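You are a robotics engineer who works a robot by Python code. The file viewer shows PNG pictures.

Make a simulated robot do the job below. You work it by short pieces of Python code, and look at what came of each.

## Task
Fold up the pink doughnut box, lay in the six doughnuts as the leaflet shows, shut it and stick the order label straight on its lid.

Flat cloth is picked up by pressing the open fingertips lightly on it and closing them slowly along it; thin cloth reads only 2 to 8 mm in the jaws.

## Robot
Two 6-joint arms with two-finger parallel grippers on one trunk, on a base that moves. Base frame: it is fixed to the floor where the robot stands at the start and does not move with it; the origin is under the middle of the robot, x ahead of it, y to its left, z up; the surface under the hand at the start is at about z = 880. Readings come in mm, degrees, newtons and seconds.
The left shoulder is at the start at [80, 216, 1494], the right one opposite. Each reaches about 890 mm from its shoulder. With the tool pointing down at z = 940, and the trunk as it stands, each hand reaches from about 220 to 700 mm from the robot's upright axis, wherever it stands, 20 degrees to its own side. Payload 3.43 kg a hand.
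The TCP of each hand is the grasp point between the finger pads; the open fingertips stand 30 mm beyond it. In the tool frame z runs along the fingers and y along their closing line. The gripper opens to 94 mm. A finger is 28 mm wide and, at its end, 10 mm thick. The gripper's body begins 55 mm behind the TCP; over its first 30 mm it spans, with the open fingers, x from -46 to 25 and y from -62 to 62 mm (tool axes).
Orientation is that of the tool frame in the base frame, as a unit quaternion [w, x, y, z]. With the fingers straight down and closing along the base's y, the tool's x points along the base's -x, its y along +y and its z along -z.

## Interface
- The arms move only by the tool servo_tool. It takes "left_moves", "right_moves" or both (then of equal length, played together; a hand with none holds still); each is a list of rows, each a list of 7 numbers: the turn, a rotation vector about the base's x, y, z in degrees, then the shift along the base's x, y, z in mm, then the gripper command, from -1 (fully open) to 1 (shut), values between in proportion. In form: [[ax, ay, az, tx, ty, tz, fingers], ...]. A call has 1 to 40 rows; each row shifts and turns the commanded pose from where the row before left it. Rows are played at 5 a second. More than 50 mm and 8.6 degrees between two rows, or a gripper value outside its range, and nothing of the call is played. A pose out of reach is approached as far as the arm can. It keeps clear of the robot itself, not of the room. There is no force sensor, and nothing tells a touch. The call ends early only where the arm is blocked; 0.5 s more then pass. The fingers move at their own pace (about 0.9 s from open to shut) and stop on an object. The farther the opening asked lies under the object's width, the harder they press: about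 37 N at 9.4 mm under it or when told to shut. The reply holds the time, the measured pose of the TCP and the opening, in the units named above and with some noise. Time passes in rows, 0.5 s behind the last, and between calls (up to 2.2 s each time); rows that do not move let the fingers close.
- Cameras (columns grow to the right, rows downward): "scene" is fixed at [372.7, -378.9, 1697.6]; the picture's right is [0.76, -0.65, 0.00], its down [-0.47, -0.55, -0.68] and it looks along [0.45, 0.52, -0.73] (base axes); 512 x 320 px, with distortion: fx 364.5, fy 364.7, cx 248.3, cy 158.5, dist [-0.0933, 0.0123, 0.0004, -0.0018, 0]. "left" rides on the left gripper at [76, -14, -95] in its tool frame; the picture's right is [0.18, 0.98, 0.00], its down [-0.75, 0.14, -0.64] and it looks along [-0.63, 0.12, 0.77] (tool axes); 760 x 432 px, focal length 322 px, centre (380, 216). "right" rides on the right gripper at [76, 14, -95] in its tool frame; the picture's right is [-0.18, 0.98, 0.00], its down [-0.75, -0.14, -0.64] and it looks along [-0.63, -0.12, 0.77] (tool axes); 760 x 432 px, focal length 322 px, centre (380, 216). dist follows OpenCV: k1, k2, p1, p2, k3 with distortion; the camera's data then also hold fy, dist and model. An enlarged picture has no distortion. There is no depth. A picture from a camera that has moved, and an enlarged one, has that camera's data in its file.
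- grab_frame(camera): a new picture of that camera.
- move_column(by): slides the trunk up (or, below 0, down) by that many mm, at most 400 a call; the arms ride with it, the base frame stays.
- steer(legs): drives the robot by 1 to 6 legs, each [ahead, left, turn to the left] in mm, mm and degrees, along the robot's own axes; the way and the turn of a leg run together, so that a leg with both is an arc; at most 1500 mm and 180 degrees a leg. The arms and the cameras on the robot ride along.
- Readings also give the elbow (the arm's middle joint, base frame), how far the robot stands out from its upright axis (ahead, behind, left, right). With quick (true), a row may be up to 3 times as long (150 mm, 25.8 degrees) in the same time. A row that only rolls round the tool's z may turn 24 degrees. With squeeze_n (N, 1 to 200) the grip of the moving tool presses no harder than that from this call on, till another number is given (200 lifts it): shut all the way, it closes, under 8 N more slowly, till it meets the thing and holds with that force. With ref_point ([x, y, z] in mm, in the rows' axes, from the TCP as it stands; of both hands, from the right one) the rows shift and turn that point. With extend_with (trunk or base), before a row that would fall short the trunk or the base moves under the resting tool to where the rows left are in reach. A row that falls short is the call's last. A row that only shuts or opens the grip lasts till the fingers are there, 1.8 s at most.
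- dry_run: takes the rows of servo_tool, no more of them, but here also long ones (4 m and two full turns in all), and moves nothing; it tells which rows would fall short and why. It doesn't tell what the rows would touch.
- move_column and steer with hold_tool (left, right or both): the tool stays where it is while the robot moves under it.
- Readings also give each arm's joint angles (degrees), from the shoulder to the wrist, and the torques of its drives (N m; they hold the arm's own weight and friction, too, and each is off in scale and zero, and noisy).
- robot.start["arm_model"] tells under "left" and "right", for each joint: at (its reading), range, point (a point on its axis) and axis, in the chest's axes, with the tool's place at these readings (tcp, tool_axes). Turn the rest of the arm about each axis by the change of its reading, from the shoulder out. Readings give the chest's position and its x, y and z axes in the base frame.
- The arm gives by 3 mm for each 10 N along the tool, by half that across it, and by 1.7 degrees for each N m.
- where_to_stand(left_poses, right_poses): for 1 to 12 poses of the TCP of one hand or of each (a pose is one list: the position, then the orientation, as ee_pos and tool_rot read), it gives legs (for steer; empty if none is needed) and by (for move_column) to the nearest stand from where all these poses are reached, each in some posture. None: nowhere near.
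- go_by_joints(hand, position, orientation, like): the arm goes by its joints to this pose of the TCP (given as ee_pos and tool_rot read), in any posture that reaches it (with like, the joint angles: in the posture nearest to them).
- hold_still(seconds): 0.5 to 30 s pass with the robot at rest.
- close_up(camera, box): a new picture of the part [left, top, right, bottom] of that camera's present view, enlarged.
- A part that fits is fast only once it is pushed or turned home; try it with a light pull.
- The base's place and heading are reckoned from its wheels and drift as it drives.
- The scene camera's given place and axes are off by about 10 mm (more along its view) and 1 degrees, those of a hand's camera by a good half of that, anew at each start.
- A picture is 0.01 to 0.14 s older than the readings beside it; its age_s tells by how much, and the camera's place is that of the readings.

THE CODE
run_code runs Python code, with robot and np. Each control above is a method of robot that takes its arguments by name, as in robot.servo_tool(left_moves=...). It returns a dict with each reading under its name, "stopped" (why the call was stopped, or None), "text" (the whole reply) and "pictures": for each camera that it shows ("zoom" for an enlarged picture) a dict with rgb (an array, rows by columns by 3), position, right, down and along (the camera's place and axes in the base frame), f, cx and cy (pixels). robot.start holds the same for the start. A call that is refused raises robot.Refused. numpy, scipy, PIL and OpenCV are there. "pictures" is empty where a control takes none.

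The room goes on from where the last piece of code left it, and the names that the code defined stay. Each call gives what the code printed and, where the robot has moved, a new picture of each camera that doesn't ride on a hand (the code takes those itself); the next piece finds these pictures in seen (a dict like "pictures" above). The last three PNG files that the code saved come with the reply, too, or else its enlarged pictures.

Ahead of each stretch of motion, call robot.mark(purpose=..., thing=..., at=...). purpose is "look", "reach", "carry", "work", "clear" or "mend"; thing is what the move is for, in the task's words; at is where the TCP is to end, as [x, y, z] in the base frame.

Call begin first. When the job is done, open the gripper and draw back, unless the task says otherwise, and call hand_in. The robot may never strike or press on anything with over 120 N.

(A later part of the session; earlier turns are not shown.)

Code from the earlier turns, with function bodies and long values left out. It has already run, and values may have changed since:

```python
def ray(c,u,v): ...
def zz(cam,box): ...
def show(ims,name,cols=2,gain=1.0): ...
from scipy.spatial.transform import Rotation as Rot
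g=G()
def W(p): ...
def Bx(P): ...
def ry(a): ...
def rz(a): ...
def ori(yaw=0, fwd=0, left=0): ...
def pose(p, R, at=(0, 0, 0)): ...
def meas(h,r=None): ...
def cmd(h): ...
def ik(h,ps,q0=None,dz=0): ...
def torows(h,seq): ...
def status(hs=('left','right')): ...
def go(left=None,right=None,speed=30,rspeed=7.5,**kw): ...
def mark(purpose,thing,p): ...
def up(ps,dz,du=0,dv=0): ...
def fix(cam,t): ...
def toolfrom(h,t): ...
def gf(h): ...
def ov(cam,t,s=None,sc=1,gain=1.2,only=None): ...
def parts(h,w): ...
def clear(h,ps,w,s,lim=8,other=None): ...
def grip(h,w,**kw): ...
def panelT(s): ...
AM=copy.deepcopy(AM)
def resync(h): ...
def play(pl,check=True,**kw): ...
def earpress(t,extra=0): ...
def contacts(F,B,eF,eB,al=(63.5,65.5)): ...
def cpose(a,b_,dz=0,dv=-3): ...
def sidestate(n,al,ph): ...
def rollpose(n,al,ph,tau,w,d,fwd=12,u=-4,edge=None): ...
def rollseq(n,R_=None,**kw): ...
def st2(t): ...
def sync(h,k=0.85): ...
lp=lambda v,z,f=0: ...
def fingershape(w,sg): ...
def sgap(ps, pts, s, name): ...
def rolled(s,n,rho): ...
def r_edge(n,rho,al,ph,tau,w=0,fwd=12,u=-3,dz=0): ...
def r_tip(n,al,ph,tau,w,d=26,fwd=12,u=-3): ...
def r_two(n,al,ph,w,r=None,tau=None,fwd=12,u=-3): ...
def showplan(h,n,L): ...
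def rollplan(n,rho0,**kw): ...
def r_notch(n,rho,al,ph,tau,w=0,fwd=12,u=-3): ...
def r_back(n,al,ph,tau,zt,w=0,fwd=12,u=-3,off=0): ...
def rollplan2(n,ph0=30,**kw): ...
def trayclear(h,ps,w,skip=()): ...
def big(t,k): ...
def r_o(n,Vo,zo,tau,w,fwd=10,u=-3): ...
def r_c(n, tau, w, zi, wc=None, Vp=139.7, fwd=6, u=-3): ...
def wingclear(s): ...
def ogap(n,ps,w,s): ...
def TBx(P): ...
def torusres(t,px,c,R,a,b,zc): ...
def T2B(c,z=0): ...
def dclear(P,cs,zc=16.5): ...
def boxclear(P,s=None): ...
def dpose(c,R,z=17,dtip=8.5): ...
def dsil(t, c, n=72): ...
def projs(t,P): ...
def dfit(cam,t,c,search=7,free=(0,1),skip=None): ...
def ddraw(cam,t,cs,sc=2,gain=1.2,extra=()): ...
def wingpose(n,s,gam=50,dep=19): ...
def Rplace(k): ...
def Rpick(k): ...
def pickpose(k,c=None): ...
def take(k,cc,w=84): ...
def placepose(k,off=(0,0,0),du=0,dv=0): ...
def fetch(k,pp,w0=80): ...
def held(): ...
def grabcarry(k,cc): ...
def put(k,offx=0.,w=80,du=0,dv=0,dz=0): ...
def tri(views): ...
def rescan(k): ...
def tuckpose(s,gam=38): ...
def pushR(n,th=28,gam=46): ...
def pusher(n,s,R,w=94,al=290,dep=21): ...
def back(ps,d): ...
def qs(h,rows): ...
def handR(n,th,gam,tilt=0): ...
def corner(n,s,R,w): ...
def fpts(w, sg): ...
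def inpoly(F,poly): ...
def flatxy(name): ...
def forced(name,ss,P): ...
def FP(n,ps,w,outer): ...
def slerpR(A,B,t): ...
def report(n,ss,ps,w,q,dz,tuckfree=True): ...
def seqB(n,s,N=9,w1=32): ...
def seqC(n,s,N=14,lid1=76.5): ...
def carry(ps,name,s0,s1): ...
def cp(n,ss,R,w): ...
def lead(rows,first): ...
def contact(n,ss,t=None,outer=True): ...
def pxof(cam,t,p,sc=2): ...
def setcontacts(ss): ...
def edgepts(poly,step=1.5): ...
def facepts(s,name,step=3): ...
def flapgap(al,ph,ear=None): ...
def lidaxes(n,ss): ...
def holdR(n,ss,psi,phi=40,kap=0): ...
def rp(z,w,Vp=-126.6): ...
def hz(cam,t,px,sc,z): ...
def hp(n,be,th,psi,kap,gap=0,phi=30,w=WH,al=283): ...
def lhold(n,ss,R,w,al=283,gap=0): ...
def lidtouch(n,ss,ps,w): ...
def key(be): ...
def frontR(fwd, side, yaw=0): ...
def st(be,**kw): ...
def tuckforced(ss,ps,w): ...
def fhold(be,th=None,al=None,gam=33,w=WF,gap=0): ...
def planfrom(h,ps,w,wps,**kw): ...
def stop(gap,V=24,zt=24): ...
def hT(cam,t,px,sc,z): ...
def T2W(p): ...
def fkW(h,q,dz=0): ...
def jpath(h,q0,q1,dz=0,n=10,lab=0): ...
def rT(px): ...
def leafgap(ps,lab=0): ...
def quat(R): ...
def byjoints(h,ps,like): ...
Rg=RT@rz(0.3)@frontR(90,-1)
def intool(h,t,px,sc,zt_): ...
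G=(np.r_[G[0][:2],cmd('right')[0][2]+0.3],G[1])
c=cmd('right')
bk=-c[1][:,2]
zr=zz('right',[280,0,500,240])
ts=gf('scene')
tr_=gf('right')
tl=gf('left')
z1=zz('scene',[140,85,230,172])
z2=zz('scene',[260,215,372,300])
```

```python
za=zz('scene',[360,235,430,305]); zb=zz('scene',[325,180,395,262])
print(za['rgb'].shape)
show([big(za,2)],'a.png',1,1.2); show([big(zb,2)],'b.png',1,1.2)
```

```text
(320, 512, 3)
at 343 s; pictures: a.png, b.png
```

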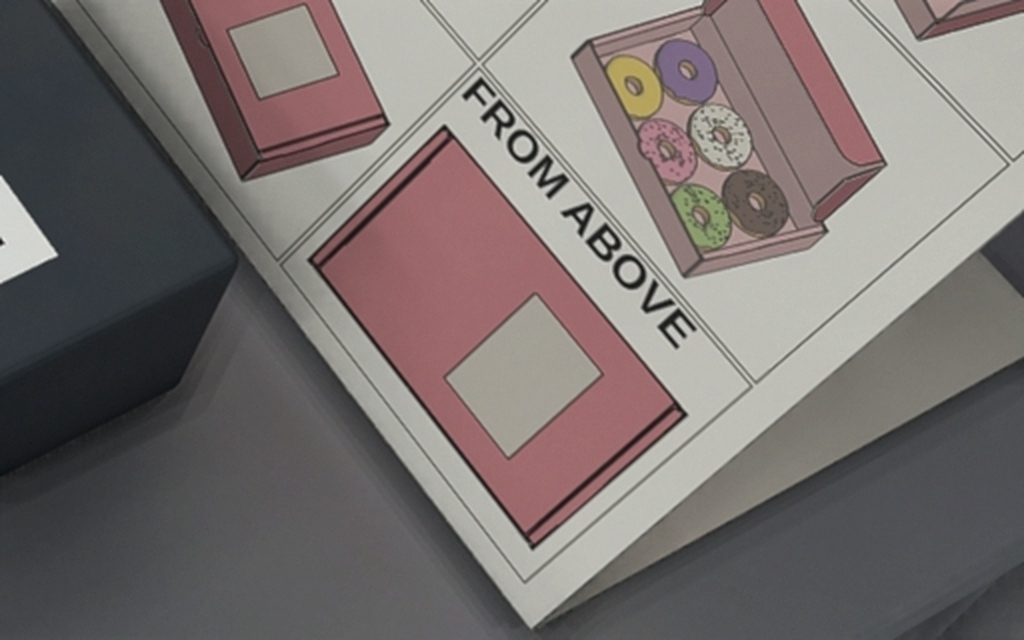

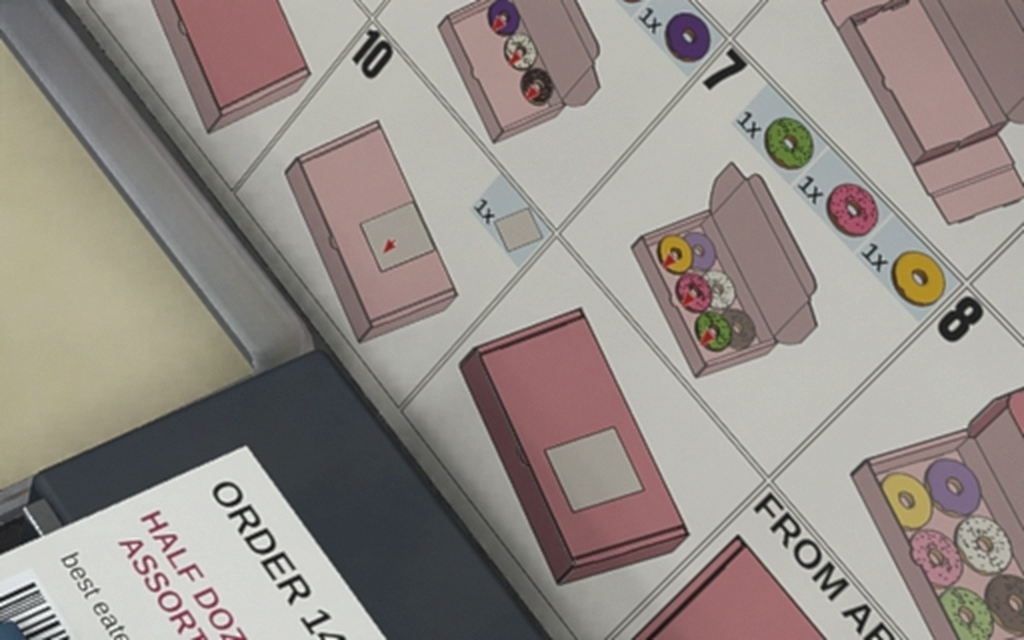

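```python
Pl_hi=pose([-62,-40,125],frontR(78,-1),(0,0,30))
mark('carry','order label',Pl_hi[0])
A1=up(back(G,42),12); A2=up(G,70,-70)
go(right=[(A1,None,12),(A2,None,25)])
ts=gf('scene'); z2=zz('scene',[230,205,372,300]); tr_=gf('right')
show([big(z2,2)],'a.png',1); show([tr_],'b.png',1)
```

```text
right tcp [  48.2 -608.6  144.4] err [-1.3  2.3  0.9] rot err [-0.3  0.1  0.1] w 0.5 q [60, 5, 0, 82, -88, 60, -4]
at 345 s; pictures: scene, a.png, b.png
```

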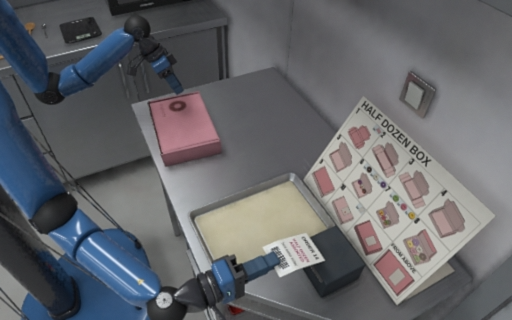

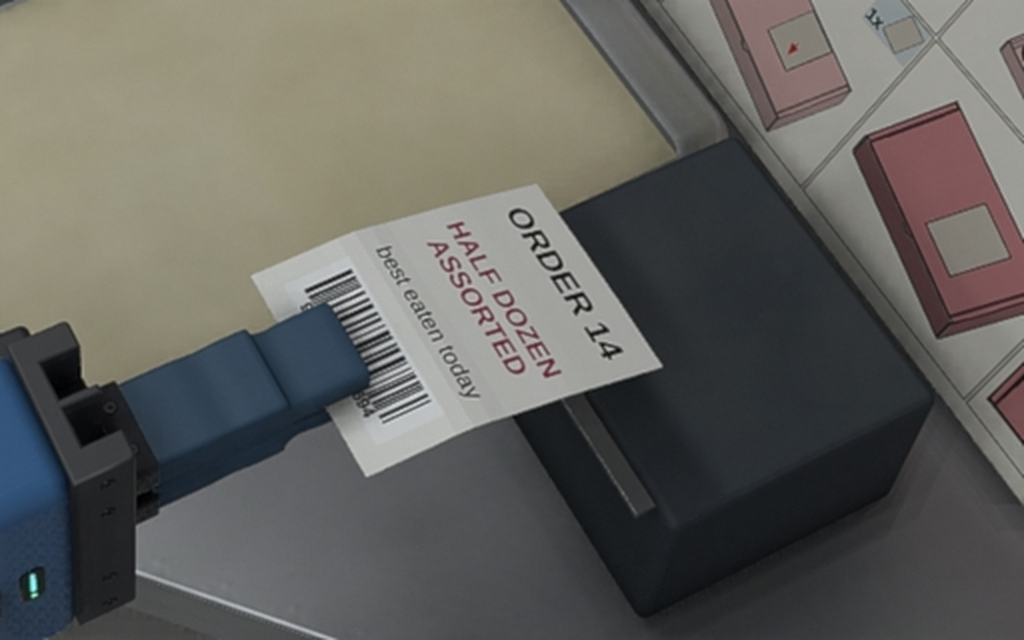

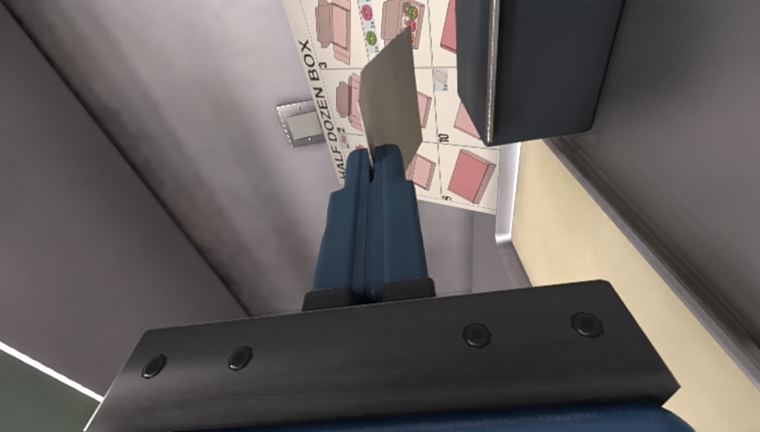

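```python
zr=zz('right',[290,10,490,200]); zs=zz('scene',[255,225,335,285])
show([big(zr,2)],'a.png',1,1.3); show([big(zs,2)],'b.png',1,1.1)
print(zr['rgb'].shape, zs['rgb'].shape)
```

```text
(432, 760, 3) (320, 512, 3)
at 345 s; pictures: a.png, b.png
```

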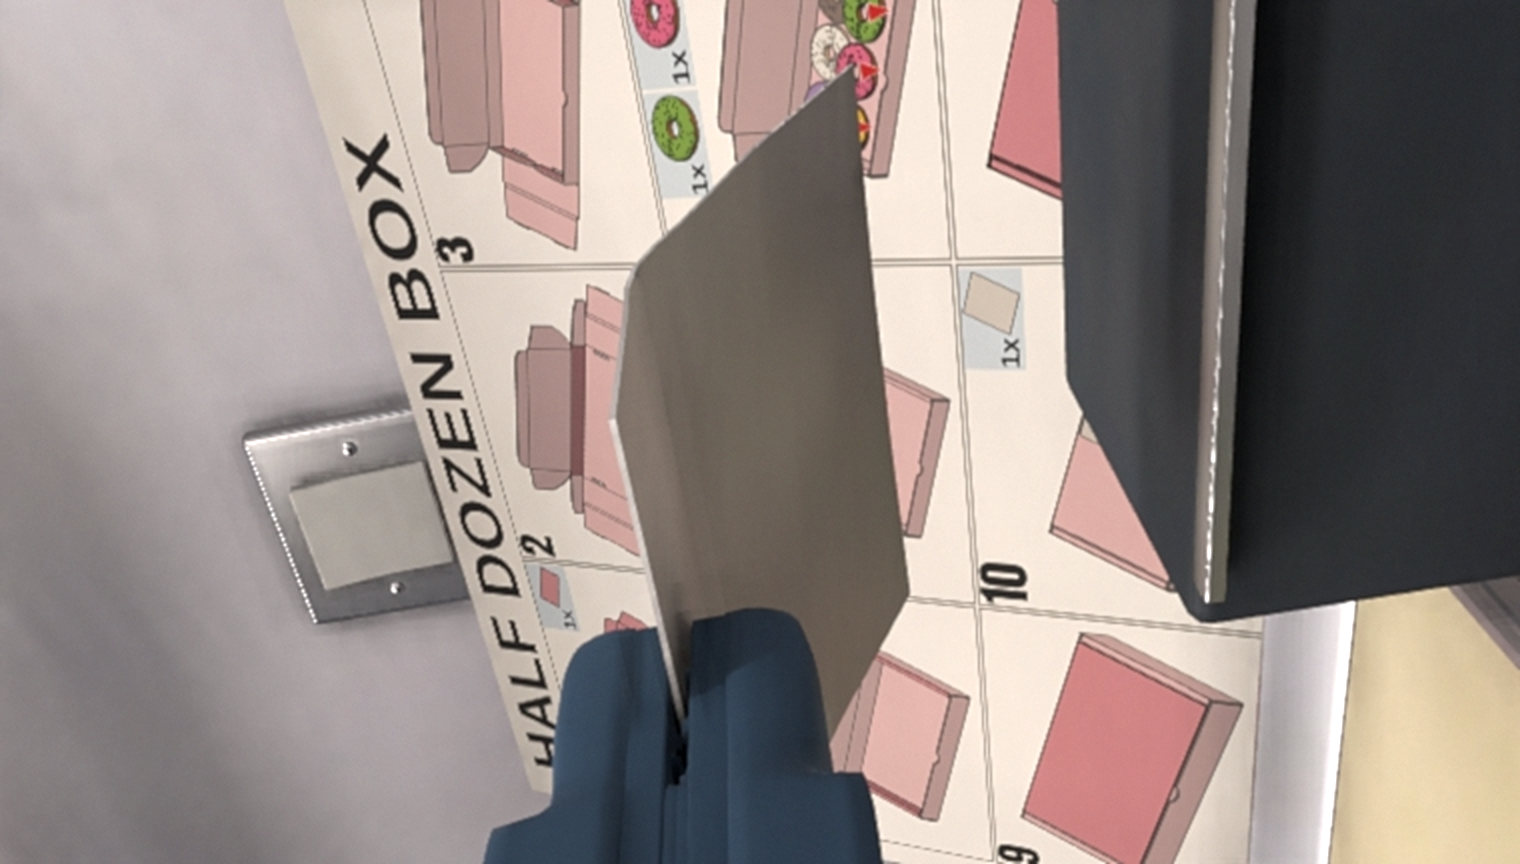

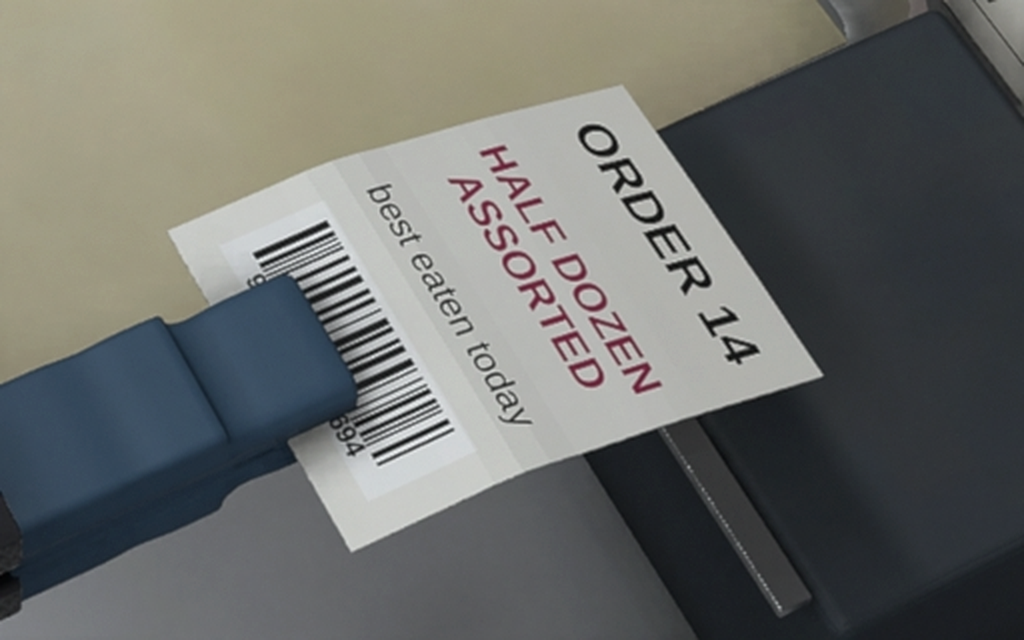

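```python
P,R=toolfrom('right',zr)
for n,a,b in(('farR',(853,66),(823,375)),('farL',(909,594),(624,86)),('kinkR',(630,275),(522,472)),('nearR',(612,420),(352,551))):
    X,e=tri([('right',zr,2,a),('scene',zs,2,b)]); print(n,np.round((X-P)@R,1),np.round(Bx(X),1),e)
# using the tool plane x=+-38
def inx(h,t,px,sc,xt):
    tf=fix(h,t); P,R=toolfrom(h,t); d=ray(tf,px[0]/sc,px[1]/sc)@R; o=(np.array(tf['position'])-P)@R; return o+d*(xt-o[0])/d[0]
for n,a,x in(('farR',(853,66),38),('farL',(909,594),-38),('kinkR',(630,275),38),('midR',(745,160),38),('nearR',(612,420),38)):
    print(n,np.round(inx('right',zr,a,2,x),1))
```

```text
farR [ 36.2  25.6 125.7] [ 177.4 -631.5  118.4] [1.9, 1.9]
farL [-39.8  25.5 126.7] [ 169.6 -555.9  118. ] [1.7, 1.7]
kinkR [37.3 -0.4 50.5] [ 102.8 -641.   144.6] [1.2, 1.2]
nearR [37.3 -0.2 13.6] [  66.2 -645.2  144.5] [1.6, 1.6]
farR [ 38.   26.1 125.8]
farL [-38.   25.9 126.7]
kinkR [38.  -0.2 52.2]
midR [38.  11.2 87.4]
nearR [38.  -0.1 16.1]
at 345 s; pictures: none, as the robot has not moved
```

```python
from scipy.spatial import cKDTree
LABT=np.array([[x_,y_,z_] for x_ in(-38,0,38) for y_,z_ in((0,14),(0,51.5),(13,89),(26,126))],float)
Pl_hi=pose([-48,-40,140],frontR(82,-1),(0,0,30))
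q1,e=ik('right',Pl_hi,[-64,-9,0,103,-76,-72,-8]); print(q1.round(),e)
q0=np.array(g.r['right_joint angles'])
Lp=np.vstack([p@cmd('left')[1].T+cmd('left')[0] for p in parts('left',31).values()]); T=cKDTree(Lp)
for t in np.linspace(0,1,13):
    ps=fkW('right',q0*(1-t)+q1*t); L=LABT@ps[1].T+ps[0]; Hh=np.vstack([p@ps[1].T+ps[0] for p in parts('right',1).values()])
    print('%.2f'%t,ps[0].round(),'lab low %.0f'%L[:,2].min(),'far',L[7].round(),'hand low %.0f'%Hh[:,2].min(),'leaf %.0f'%leafgap(ps,97),'L %.0f'%T.query(np.vstack([L,Hh]))[0].min(),'y',ps[1][:,1].round(2))
for th in (6,8,10):
    Pf=pose([-40,-40,66],frontR(90-th,-1),(0,0,30)); print(th,ik('right',Pf,q1)[0].round(),clear('right',Pf,1,g.s,12))
print(AM['right']['range'])
```

```text
[-63.  -8.   0. 101. -80. -71.  -6.] 1.85994242563271e-05
0.00 [  48. -608.  145.] lab low 119 far [ 174. -594.  119.] hand low 88 leaf 195 L 601 y [-0.   -0.01 -1.  ]
0.08 [  95. -560.  147.] lab low 121 far [ 220. -547.  121.] hand low 89 leaf 153 L 556 y [ 0.   -0.01 -1.  ]
0.17 [ 131. -506.  149.] lab low 124 far [ 257. -494.  124.] hand low 91 leaf 119 L 501 y [ 0.   -0.01 -1.  ]
0.25 [ 156. -447.  152.] lab low 126 far [ 282. -436.  126.] hand low 93 leaf 94 L 439 y [ 0.01 -0.01 -1.  ]
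0.33 [ 169. -385.  153.] lab low 128 far [ 295. -376.  128.] hand low 94 leaf 79 L 375 y [ 0. -0. -1.]
0.42 [ 170. -324.  154.] lab low 128 far [ 296. -316.  128.] hand low 97 leaf 74 L 312 y [-0.  0. -1.]
0.50 [ 160. -264.  155.] lab low 127 far [ 286. -257.  128.] hand low 99 leaf 80 L 251 y [-0.01  0.01 -1.  ]
0.58 [ 140. -208.  154.] lab low 125 far [ 265. -202.  126.] hand low 101 leaf 117 L 194 y [-0.02  0.02 -1.  ]
0.67 [ 110. -158.  153.] lab low 121 far [ 234. -153.  122.] hand low 101 leaf 167 L 149 y [-0.04  0.02 -1.  ]
0.75 [  71. -115.  152.] lab low 117 far [ 195. -111.  118.] hand low 100 leaf 220 L 104 y [-0.06  0.02 -1.  ]
0.83 [ 26. -81. 149.] lab low 112 far [149. -78. 113.] hand low 100 leaf 271 L 69 y [-0.09  0.02 -1.  ]
0.92 [-24. -55. 147.] lab low 106 far [ 98. -54. 107.] hand low 99 leaf 318 L 57 y [-0.11  0.01 -0.99]
1.00 [-78. -40. 144.] lab low 101 far [ 44. -40. 101.] hand low 98 leaf 361 L 51 y [-0.14  0.   -0.99]
6 [-62.  -5.   0.  83. -88. -68.  11.] ['f+~F 1', 'f+~lid -1', 'f+~tuck 2']
8 [-61.  -6.   0.  85. -86. -68.   8.] ['f+~F 3', 'f+~lid -0', 'f+~tuck 4']
10 [-61.  -6.   0.  87. -83. -67.   6.] ['f+~F 5', 'f+~lid 1', 'f+~tuck 5']
[[-107.0, 107.0], [-66.0, 124.0], [0.0, 0.0], [16.0, 147.0], [-164.0, 164.0], [-115.0, 115.0], [-172.0, 172.0]]
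at 345 s; pictures: none, as the robot has not moved
```

```python
mark('carry','order label',Pl_hi[0])
byjoints('right',Pl_hi,q1)
ts=gf('scene'); zs=zz('scene',[130,85,240,175]); zr=zz('right',[200,0,560,220]); tl=gf('left'); tr_=gf('right')
show([big(zs,2)],'a.png',1,1.2); show([tr_,tl],'b.png',1,1.1)
```

```text
Traceback (most recent call last):
  File "code262", line 2, in <module>
    byjoints('right',Pl_hi,q1)
    ~~~~~~~~^^^^^^^^^^^^^^^^^^
  File "code247", line 9, in byjoints
    r=robot.go_by_joints(hand=h,position=[float(v) for v in W(ps[0])],orientation=quat(ps[1]),like=[float(v) for v in like]); g.r=r
Refused: it found no way there; nothing moved
at 345 s; pictures: scene
```

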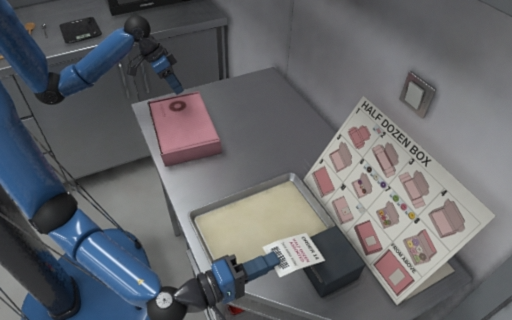

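```python
n=24; tt=np.linspace(0,1,n+1)[1:]; ss=tt-0.6*np.sin(2*np.pi*tt)/(2*np.pi)
path=[(fkW('right',q0*(1-t)+q1*t),g.w['right']) for t in ss]
rows=torows('right',path); print(np.round(np.linalg.norm(np.array(rows)[:,3:6],axis=1)))
r=robot.dry_run(right_moves=rows); print(r['text'])
```

```text
[15. 15. 18. 21. 25. 30. 35. 39. 43. 46. 48. 48. 47. 46. 43. 39. 35. 31. 26. 22. 18. 15. 12. 11.]
right hand would fall short: row 12, 13, 14, 15, 16 (row 12: the arm can't take that pose from this posture; short by 35.0 mm and 1.0 degrees; no clear posture reaches the last pose from here; it does with the base 0.0 mm ahead and 100.0 to the left; it does with the tool turned by [5.0, 9.0, 10.0] degrees about the base axes; with extend_with the robot looks for a place from which the rows are in reach)
at 345 s; pictures: scene
```

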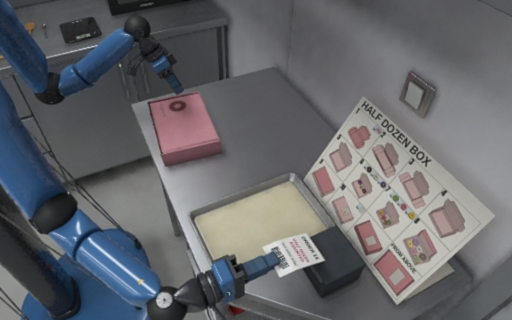

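```python
def dry(h,seq):
    r=robot.dry_run(**{h+'_moves':torows(h,seq)}); return r['text']
def wts(right=None,left=None):
    kw={}
    if right: kw['right_poses']=[[*map(float,W(p[0])),*quat(p[1])] for p in right]
    if left: kw['left_poses']=[[*map(float,W(p[0])),*quat(p[1])] for p in left]
    r=robot.where_to_stand(**kw); return r['text']
for th,u,z in ((8,-48,140),(8,-40,66),(15,-40,66),(20,-40,66),(25,-40,66),(20,-35,130),(25,-30,130),(30,-30,130)):
    P_=pose([u,-40,z],frontR(90-th,-1),(0,0,30))
    print(th,u,z,ik('right',P_,q1)[0].round(),wts([P_]))
```

```text
8 -48 140 [-63.  -8.   0. 101. -80. -71.  -6.] legs: [[0.0, 75.0, 0.0]]
by: 0.0
8 -40 66 [-61.  -6.   0.  85. -86. -68.   8.] legs: [[0.0, 75.0, 0.0]]
by: 0.0
15 -40 66 [-60.  -7.   0.  91. -76. -67.  -1.] legs: [[0.0, 75.0, 0.0]]
by: 0.0
20 -40 66 [-59.  -7.   0.  95. -69. -67.  -7.] legs: []
by: 0.0
25 -40 66 [-58.  -7.   0.  98. -62. -69. -13.] legs: []
by: 0.0
20 -35 130 [-59.  -7.   0. 107. -65. -71. -18.] legs: []
by: 0.0
25 -30 130 [-56.  -6.   0. 109. -58. -73. -24.] legs: []
by: 0.0
30 -30 130 [-55.  -5.   0. 111. -52. -76. -29.] legs: []
by: 0.0
at 345 s; pictures: scene
```

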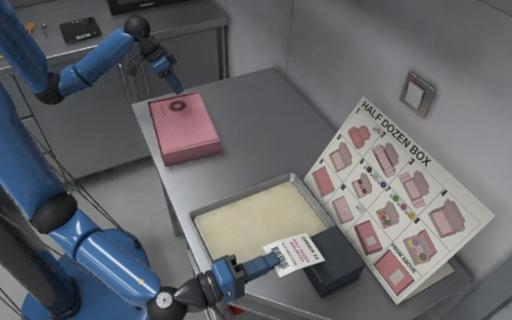

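```python
TH=25
Rl=frontR(90-TH,-1)
def laypose(phi,th=TH,uf=57,v=-40,zl=55.6):
    k=np.array([uf-76*np.cos(np.radians(phi)),v,zl+76*np.sin(np.radians(phi))])
    return pose(k,frontR(90-th,-1),(0,0,51.5))
for phi in (41,30,20,10,3,0):
    p=laypose(phi); print(phi,(p[0]+30*p[1][:,2]).round(1),ik('right',p,q1)[0].round(),clear('right',p,1,g.s,6),clear('right',p,6,g.s,6))
Pf=laypose(3)
for yaw,fwd,left in ((0,12,0),(0,10,-15),(0,10,-25),(-30,10,-15),(-45,8,-15),(-60,8,-15),(-90,0,-20),(-90,0,-10),(-60,0,-20),(-45,0,-25)):
    for u in (35,5):
        Lp_=pose([u,-40,57],ori(yaw,fwd,left),(0,0,30)); q,e=ik('left',Lp_)
        print((yaw,fwd,left),u,q.round(),round(e,1),clear('left',Lp_,10,g.s,-99,('right',Pf,1)))
```

```text
41 [-19.8 -40.  114.5] [-55.  -5.   0. 106. -58. -70. -22.] [] []
30 [-28.3 -40.  102.7] [-56.  -6.   0. 104. -60. -70. -20.] [] []
20 [-33.9 -40.   90.7] [-57.  -6.   0. 102. -60. -70. -17.] [] []
10 [-37.3 -40.   77.9] [-58.  -7.   0. 100. -61. -69. -15.] [] []
3 [-38.4 -40.   68.7] [-58.  -7.   0.  99. -62. -69. -13.] ['f+~lid 5'] ['f+~lid 3']
0 [-38.5 -40.   64.7] [-58.  -6.   0.  98. -62. -68. -13.] ['f+~lid 1'] ['f+~lid -1']
(0, 12, 0) 35 [-26.  16.   0.  93.  -4. -97.  18.] 0.0 ['hands 6']
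(0, 12, 0) 5 [-27.  12.   0.  99.  -4. -99.  19.] 0.0 ['hands 0']
(0, 10, -15) 35 [-18.  15.   0.  94.  13. -95.  15.] 0.0 ['hands 9']
(0, 10, -15) 5 [-19.  10.   0. 100.  12. -97.  16.] 0.0 ['hands 1']
(0, 10, -25) 35 [-13.  13.   0.  93.  23. -92.  12.] 0.0 ['hands 12']
(0, 10, -25) 5 [-14.   9.   0.  99.  23. -94.  13.] 0.0 ['hands 1']
(-30, 10, -15) 35 [-18.  15.   0.  94.  13. -95. -15.] 0.0 ['hands 21']
(-30, 10, -15) 5 [-19.  10.   0. 100.  12. -97. -14.] 0.0 ['hands 12']
(-45, 8, -15) 35 [-18.  16.   0.  92.  13. -97. -30.] 0.0 ['hands 40']
(-45, 8, -15) 5 [-19.  11.   0.  98.  13. -98. -29.] 0.0 ['hands 11']
(-60, 8, -15) 35 [-18.  16.   0.  92.  13. -97. -45.] 0.0 ['hands 40']
(-60, 8, -15) 5 [-19.  11.   0.  98.  13. -98. -44.] 0.0 ['hands 10']
(-90, 0, -20) 35 [ -15.   20.    0.   85.   20. -102.  -78.] 0.0 ['hands 49']
(-90, 0, -20) 5 [ -15.   16.    0.   92.   20. -104.  -76.] 0.0 ['hands 19']
(-90, 0, -10) 35 [ -19.   22.    0.   84.   10. -104.  -75.] 0.0 ['hands 49']
(-90, 0, -10) 5 [ -20.   17.    0.   91.   10. -106.  -74.] 0.0 ['hands 19']
(-60, 0, -20) 35 [ -15.   20.    0.   85.   20. -102.  -48.] 0.0 ['hands 44']
(-60, 0, -20) 5 [ -15.   16.    0.   92.   20. -104.  -46.] 0.0 ['hands 14']
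(-45, 0, -25) 35 [ -12.   20.    0.   84.   25. -100.  -34.] 0.0 ['hands 44']
(-45, 0, -25) 5 [ -13.   15.    0.   91.   26. -102.  -33.] 0.0 ['hands 14']
at 345 s; pictures: none, as the robot has not moved
```

```python
Pl_hi=up(laypose(41),22)
q1,e=ik('right',Pl_hi,q1); print(q1.round(),e, wts([Pl_hi,laypose(3)]))
for t in np.linspace(0,1,9):
    ps=fkW('right',q0*(1-t)+q1*t); L=LABT@ps[1].T+ps[0]; Hh=np.vstack([p@ps[1].T+ps[0] for p in parts('right',1).values()])
    print('%.2f'%t,ps[0].round(),'lab low %.0f'%L[:,2].min(),'far',L[7].round(),'hand low %.0f'%Hh[:,2].min(),'leaf %.0f'%leafgap(ps,97),'L %.0f'%T.query(np.vstack([L,Hh]))[0].min(),'y',ps[1][:,1].round(2))
```

```text
[-55.  -5.   0. 109. -57. -72. -26.] 0.00012556288023640434 legs: []
by: 0.0
0.00 [  48. -608.  145.] lab low 119 far [ 174. -594.  119.] hand low 88 leaf 195 L 601 y [-0.   -0.01 -1.  ]
0.12 [ 113. -546.  167.] lab low 147 far [ 240. -537.  148.] hand low 98 leaf 149 L 538 y [ 0.06 -0.03 -1.  ]
0.25 [ 157. -470.  186.] lab low 171 far [ 285. -466.  172.] hand low 109 leaf 117 L 452 y [ 0.1  -0.02 -1.  ]
0.38 [ 178. -388.  199.] lab low 186 far [ 306. -387.  186.] hand low 120 leaf 99 L 362 y [ 0.1   0.01 -0.99]
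0.50 [ 176. -303.  203.] lab low 184 far [ 303. -305.  186.] hand low 131 leaf 97 L 271 y [ 0.07  0.05 -1.  ]
0.62 [ 151. -221.  198.] lab low 168 far [ 277. -223.  171.] hand low 143 leaf 119 L 186 y [-0.01  0.08 -1.  ]
0.75 [ 104. -146.  186.] lab low 141 far [ 226. -147.  145.] hand low 138 leaf 183 L 121 y [-0.12  0.1  -0.99]
0.88 [ 37. -83. 169.] lab low 107 far [151. -84. 110.] hand low 130 leaf 261 L 67 y [-0.27  0.08 -0.96]
1.00 [-47. -40. 149.] lab low 72 far [ 56. -40.  72.] hand low 124 leaf 338 L 44 y [-0.42  0.   -0.91]
at 345 s; pictures: scene
```

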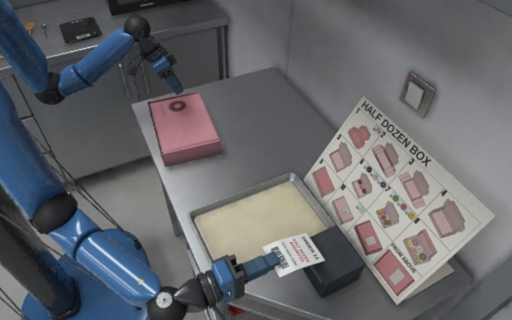

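```python
Pl_hi=up(laypose(41),36)
q1,e=ik('right',Pl_hi,q1)
mark('carry','order label',Pl_hi[0])
byjoints('right',Pl_hi,q1)
ts=gf('scene'); zs=zz('scene',[130,85,240,175]); zr=zz('right',[200,0,560,220]); tl=gf('left'); tr_=gf('right')
show([big(zs,2)],'a.png',1,1.2); show([tr_,tl],'b.png',1,1.1)
```

```text
Traceback (most recent call last):
  File "code267", line 4, in <module>
    byjoints('right',Pl_hi,q1)
    ~~~~~~~~^^^^^^^^^^^^^^^^^^
  File "code247", line 9, in byjoints
    r=robot.go_by_joints(hand=h,position=[float(v) for v in W(ps[0])],orientation=quat(ps[1]),like=[float(v) for v in like]); g.r=r
Refused: it found no way there; nothing moved
at 345 s; pictures: scene
```

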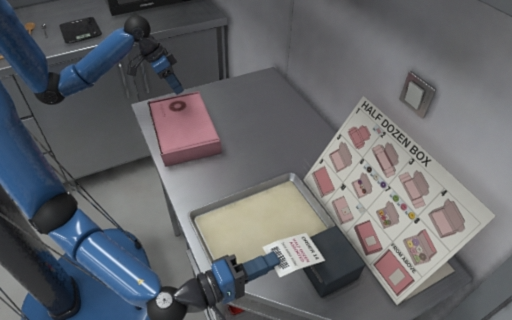

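```python
def jrows(qa,qb,n): return [(fkW('right',np.array(qa)*(1-t)+np.array(qb)*t),g.w['right']) for t in np.linspace(0,1,n+1)[1:]]
print(dry('right',[(Pl_hi,g.w['right'])]))
print(dry('right',jrows(q0,q1,24)))
print(dry('right',jrows(q0,q1,40)))
print(dry('right',jrows(q0,q0*.6+q1*.4,12)))
print(dry('right',jrows(q0,q0*.4+q1*.6,40)))
print(g.r['text'])
```

```text
right hand would fall short: row 1 (row 1: the arm would meet the robot's body; short by 447.0 mm and 20.0 degrees; another posture of the arm reaches the last pose; with extend_with the robot looks for a place from which the rows are in reach)
right hand would fall short: row 11, 12, 13, 14, 15, 16, 17, 18, 19, 20, 21, 22, 23, 24 (row 11: the arm can't take that pose from this posture; short by 9.0 mm and 0.0 degrees; another posture of the arm reaches the last pose; with extend_with the robot looks for a place from which the rows are in reach)
right hand would fall short: row 18, 19, 20, 21, 22, 23, 24, 25, 26, 27, 28, 29, 30, 31, 32, 33, 34, 35, 36, 37, 38, 40 (row 18: the arm can't take that pose from this posture; short by 6.0 mm and 0.0 degrees; another posture of the arm reaches the last pose; with extend_with the robot looks for a place from which the rows are in reach)
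every row is in reach
right hand would fall short: row 30, 31, 32, 33, 34 (row 30: the arm can't take that pose from this posture; short by 6.0 mm and 0.0 degrees; another posture of the arm reaches the last pose; with extend_with the robot looks for a place from which the rows are in reach)
t: 344.9
left_ee_pos: [825.1, 522.7, 1028.8]
left_tool_rot: [0.177, 0.166, 0.965, -0.103]
left_gripper_width: 30.8
left_joint angles: [-6.9, 5.6, 0.0, 116.4, 7.6, -99.4, 4.3]
left_joint torques: [-1.39, 12.37, 0.67, 8.89, 0.26, 0.57, -0.08]
left_elbow: [491.3, 680.2, 1080.0]
right_ee_pos: [619.2, -134.7, 1024.3]
right_tool_rot: [-0.43, 0.434, -0.559, 0.56]
right_gripper_width: 0.5
right_joint angles: [60.5, 4.8, 0.0, 82.2, -88.4, 59.9, -3.7]
right_joint torques: [1.44, 8.43, 1.59, 9.43, 1.49, 0.27, 0.07]
right_elbow: [335.8, 223.1, 1080.6]
right joints allow a turn about the tool's z of: [170.0, -170.0]
trunk travel left (down, up): [-766.0, 74.0]
robot x, y, heading: [296.8, 514.3, -14.0]
stands out: [539.0, 351.0, 367.0, 654.0]
chest position: [295.5, 515.5, 1436.9]
chest axes: [[0.9698, -0.2441, -0.0003], [0.2441, 0.9698, 0.0001], [0.0002, -0.0002, 1.0]]
at 345 s; pictures: scene
```

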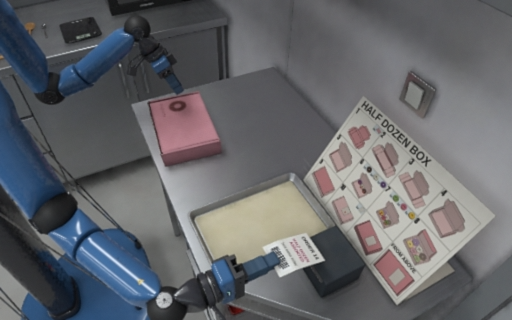

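```python
done=None
for t in (0.9,0.82,0.75,0.68,0.6):
    qq=q0*(1-t)+q1*t; ps=fkW('right',qq)
    try:
        byjoints('right',ps,qq); done=t; break
    except robot.Refused as e:
        print(t,ps[0].round(),e)
print(done)
ts=gf('scene'); tr_=gf('right'); tl=gf('left')
show([big(ts,2)],'a.png',1,1.1); show([tr_,tl],'b.png',1,1.1)
```

```text
0.9 [ 22. -74. 179.] it found no way there; nothing moved
0.82 [  70. -110.  191.] it found no way there; nothing moved
0.75 [ 105. -147.  200.] it found no way there; nothing moved
0.68 [ 134. -189.  207.] it found no way there; nothing moved
0.6 [ 159. -239.  212.] it found no way there; nothing moved
None
at 345 s; pictures: scene, a.png, b.png
```

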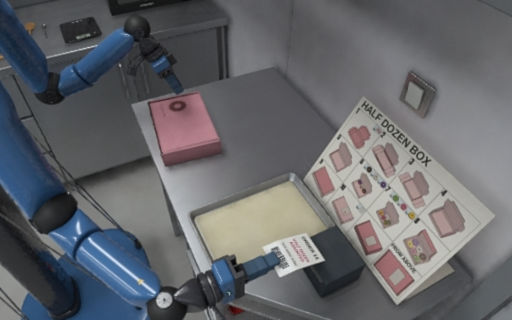

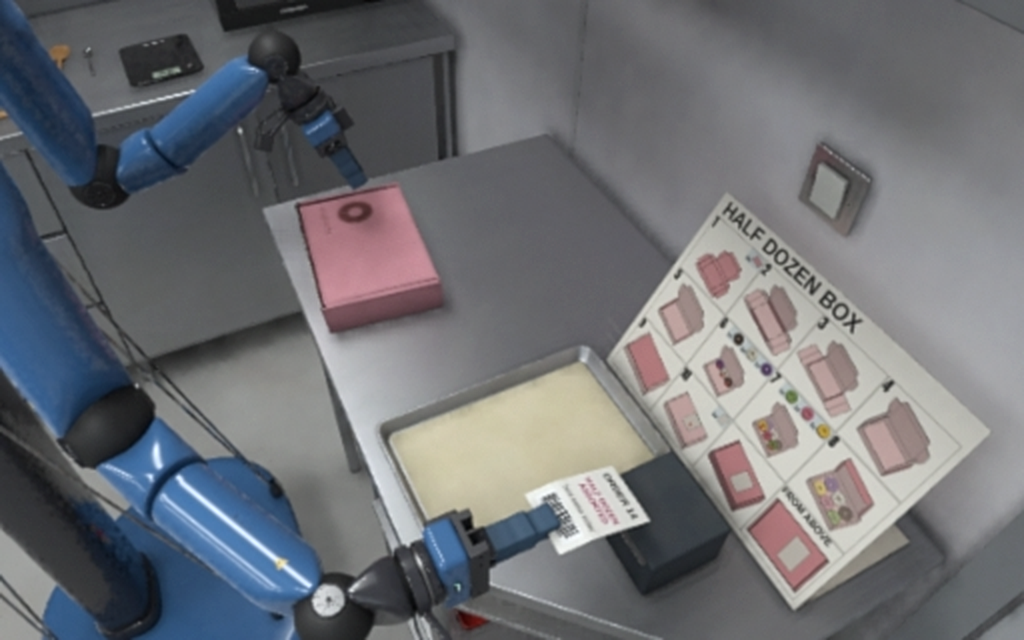

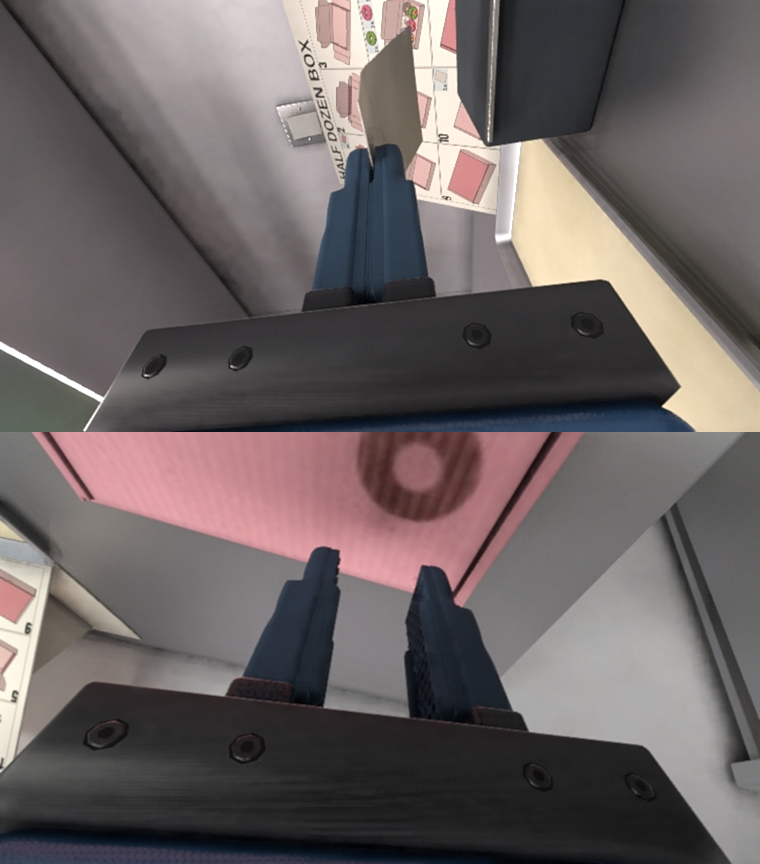

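```python
print(quat(meas('right')[1]), g.r['right_tool_rot'])
ps0=fkW('right',q0); print('fk err',(ps0[0]-meas('right')[0]).round(1),Rot.from_matrix(ps0[1]@meas('right')[1].T).as_rotvec(degrees=True).round(2))
import re
def short(txt): return 'ok' if txt.startswith('every') else re.sub(r'; with extend.*','',txt.replace('right hand would fall short: ',''))[:170]
def xpath(delta,n=18):
    out=[]
    for t in np.linspace(0,1,n+1)[1:]:
        p,R=fkW('right',q0*(1-t)+q1*t); b=np.sin(np.pi*t)**2
        out.append(((p,ry(-delta*b)@R),g.w['right']))
    return out
for d in (-3,-2,-1,-0.5,0,0.5,1,1.5,2,3,5,8,12,18):
    print(d,short(dry('right',xpath(d))))
```

```text
[-0.4301426159196855, 0.4341439425794036, -0.5591854006955912, 0.5601857323605205] [-0.43, 0.434, -0.559, 0.56]
fk err [0.2 0.7 0.7] [ 0.01 -0.01 -0.12]
-3 row 9, 10, 11, 12, 13, 14, 15, 16, 17, 18 (row 9: joint 4 at its end (1 is at the shoulder); short by 39.0 mm and 2.0 degrees; another posture of the arm reaches the last
-2 row 9, 10, 11, 12, 13, 14, 15, 16, 17, 18 (row 9: joint 4 at its end (1 is at the shoulder); short by 37.0 mm and 2.0 degrees; another posture of the arm reaches the last
-1 row 8, 9, 10, 11, 12, 13, 14, 15, 16, 17, 18 (row 8: the arm can't take that pose from this posture; short by 6.0 mm and 0.0 degrees; another posture of the arm reaches t
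-0.5 row 8, 9, 10, 11, 12, 13, 14, 15, 16, 17, 18 (row 8: the arm can't take that pose from this posture; short by 5.0 mm and 0.0 degrees; another posture of the arm reaches t
0 row 9, 10, 11, 12, 13, 14, 15, 16, 17, 18 (row 9: the arm can't take that pose from this posture; short by 37.0 mm and 2.0 degrees; another posture of the arm reaches the
0.5 ok
1 row 9, 10 (row 9: the arm can't take that pose from this posture; short by 37.0 mm and 2.0 degrees; another posture of the arm reaches the last pose
1.5 row 9, 10, 11, 12, 13, 14, 15, 16, 17 (row 9: the arm can't take that pose from this posture; short by 36.0 mm and 2.0 degrees; another posture of the arm reaches the las
2 row 9, 10, 11, 12, 13, 14, 15, 16, 17, 18 (row 9: the arm can't take that pose from this posture; short by 35.0 mm and 2.0 degrees; another posture of the arm reaches the
3 row 10, 11, 12, 13, 14, 15, 16, 17, 18 (row 10: joint 6 at its end (1 is at the shoulder); short by 10.0 mm and 1.0 degrees; another posture of the arm reaches the last p
5 row 11, 12, 13, 14, 15, 16, 17, 18 (row 11: joint 6 at its end (1 is at the shoulder); short by 19.0 mm and 2.0 degrees; another posture of the arm reaches the last pose
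8 row 12, 13, 14, 15, 16, 17, 18 (row 12: joint 6 at its end (1 is at the shoulder); short by 26.0 mm and 3.0 degrees; another posture of the arm reaches the last pose
12 row 13, 14, 15, 16, 17, 18 (row 13: joint 6 at its end (1 is at the shoulder); short by 35.0 mm and 5.0 degrees; another posture of the arm reaches the last pose
18 row 13, 14, 15, 16, 17, 18 (row 13: joint 6 at its end (1 is at the shoulder); short by 5.0 mm and 1.0 degrees; another posture of the arm reaches the last pose
at 345 s; pictures: scene
```

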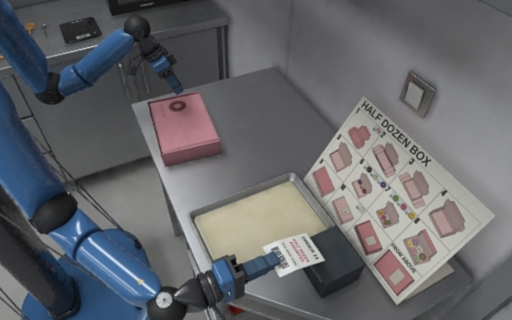

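```python
def xpath2(delta,ts_):
    out=[]
    for t in ts_:
        p,R=fkW('right',q0*(1-t)+q1*t); b=np.sin(np.pi*t)**2
        out.append(((p,ry(-delta*b)@R),g.w['right']))
    return out
tc=q0[5]/(q0[5]-q1[5]); print('tc',tc)
def times(phase,dt=0.058):
    # full steps near the crossing, eased at both ends
    ts_=[tc+phase*dt]; 
    while ts_[0]>0.012:
        x=ts_[0]; ts_.insert(0,x-min(dt,max(0.012,0.13*np.sqrt(x))))
    while ts_[-1]<0.988:
        x=1-ts_[-1]; ts_.append(ts_[-1]+min(dt,max(0.012,0.11*np.sqrt(x))))
    return [t for t in ts_ if 0.008<t<0.995]+[1.0]
for ph in (0,0.125,0.25,0.375,0.5,0.625,0.75,0.875):
    T_=times(ph); res=''
    for d in np.arange(-1.0,2.01,0.2):
        res+='#' if dry('right',xpath2(d,T_)).startswith('every') else '.'
    rows=np.array(torows('right',xpath2(0.4,T_)))
    print(ph,len(T_),res,'max step %.1f %.1f'%(np.linalg.norm(rows[:,3:6],axis=1).max(),np.linalg.norm(rows[:,:3],axis=1).max()))
```

```text
tc 0.4489097601856114
0 23 ......###....... max step 41.9 3.8
0.125 22 ......####...... max step 42.0 3.8
0.25 22 ......###....... max step 42.2 3.7
0.375 22 ......####...... max step 42.3 3.7
0.5 22 ......###....... max step 42.4 3.7
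0.625 22 ......####...... max step 42.5 3.7
0.75 22 ......###....... max step 42.5 3.8
0.875 22 ......####...... max step 42.0 3.8
at 345 s; pictures: scene
```

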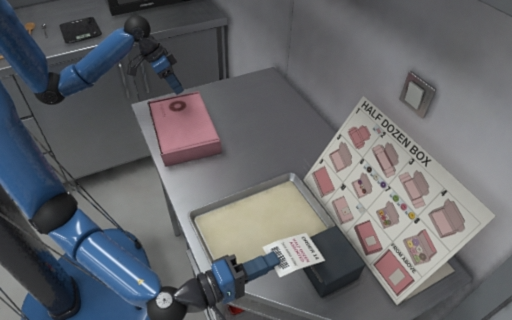

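```python
T_=times(0.375); X=xpath2(0.48,T_); X[-1]=(Pl_hi,g.w['right'])
ext=[(laypose(p),g.w['right']) for p in (41,30,20,10,3)]
a=dry('right',X+ext); print(short(a))
for s_ in (30,-30):
    print(s_,short(dry('right',X+[((Pl_hi[0],Pl_hi[1]@rz(s_)),g.w['right'])])))
if a.startswith('every'):
    mark('carry','order label',Pl_hi[0])
    try: play({'right':X},check=False)
    except RuntimeError as e: print(e)
    status()
ts=gf('scene'); zs=zz('scene',[130,85,240,175]); tl=gf('left'); tr_=gf('right')
show([big(zs,2)],'a.png',1,1.2); show([tr_,tl],'b.png',1,1.1)
```

```text
ok
30 ok
-30 ok
left tcp [  0.2  78.6 149. ] err [-0.6 -0.1 -0.6] rot err [0. 0. 0.] w 30.8 q [-7, 6, 0, 116, 8, -99, 4]
right tcp [-48.9 -41.3 163.4] err [-1.9 -1.3  0.1] rot err [-0.1 -0.1  0.2] w 0.5 q [-55, -5, 0, 112, -56, -74, -29]
at 350 s; pictures: scene, a.png, b.png
```

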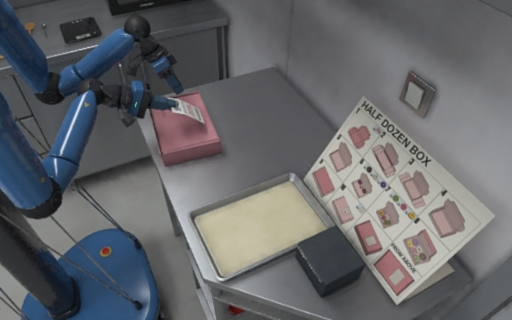

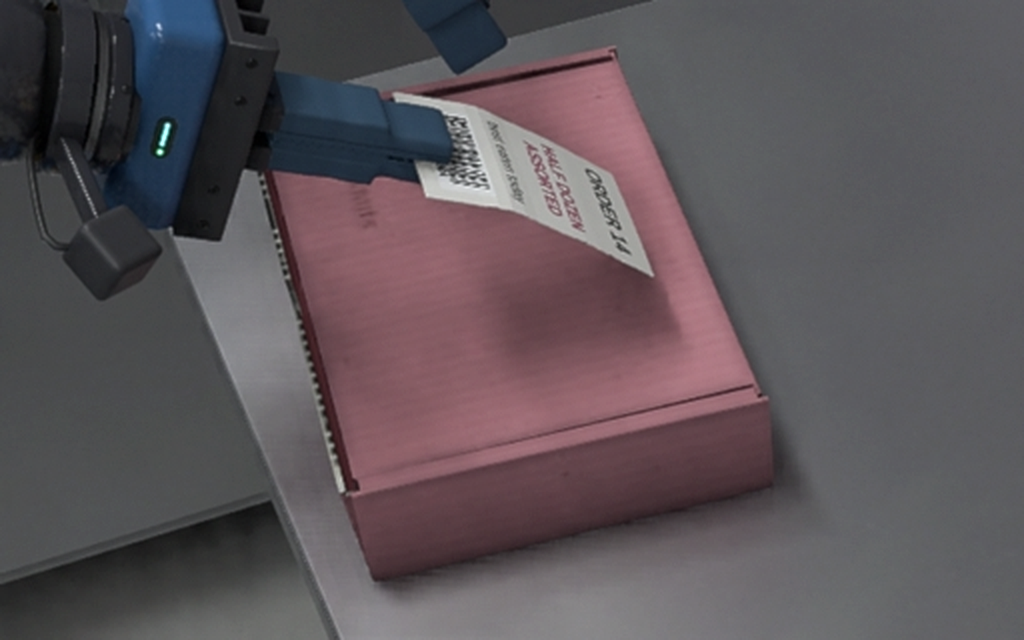

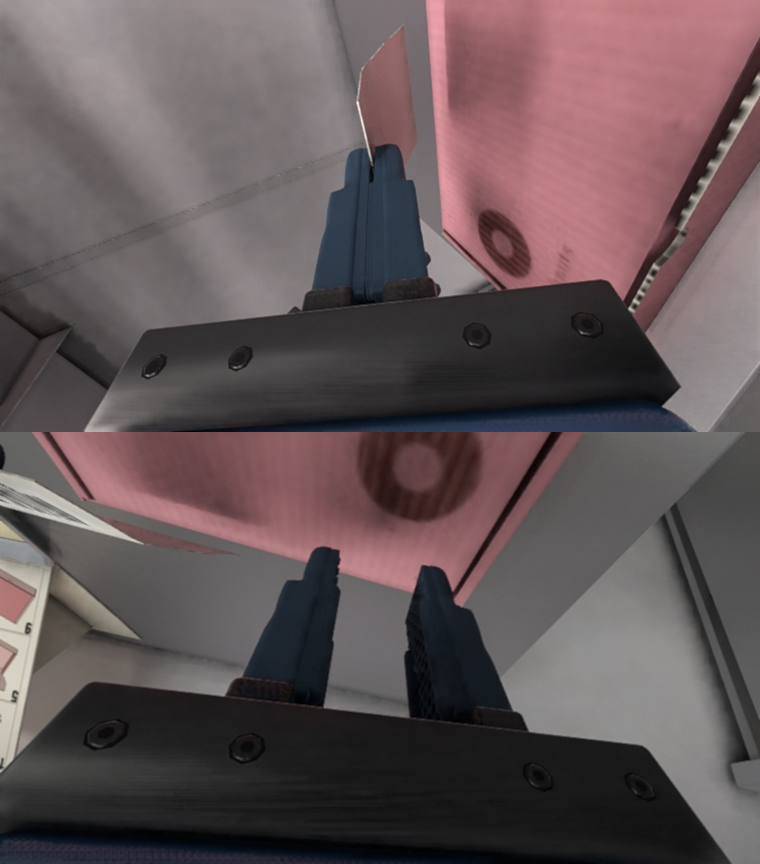

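```python
zs=zz('scene',[140,88,230,168]); zr=zz('right',[290,10,490,200])
o=ov('scene',zs,g.s,2,1.3,only=['F','B','lid','sL','sR','tL','tR'])
show([big(zs,3)],'a.png',1,1.3); show([o],'b.png',1); show([big(zr,2)],'c.png',1,1.0)
print(sync('right'),sync('left'))
```

```text
[-1.7 -2.2 -0.4] [ 0.4  0.  -1. ]
at 350 s; pictures: a.png, b.png, c.png
```

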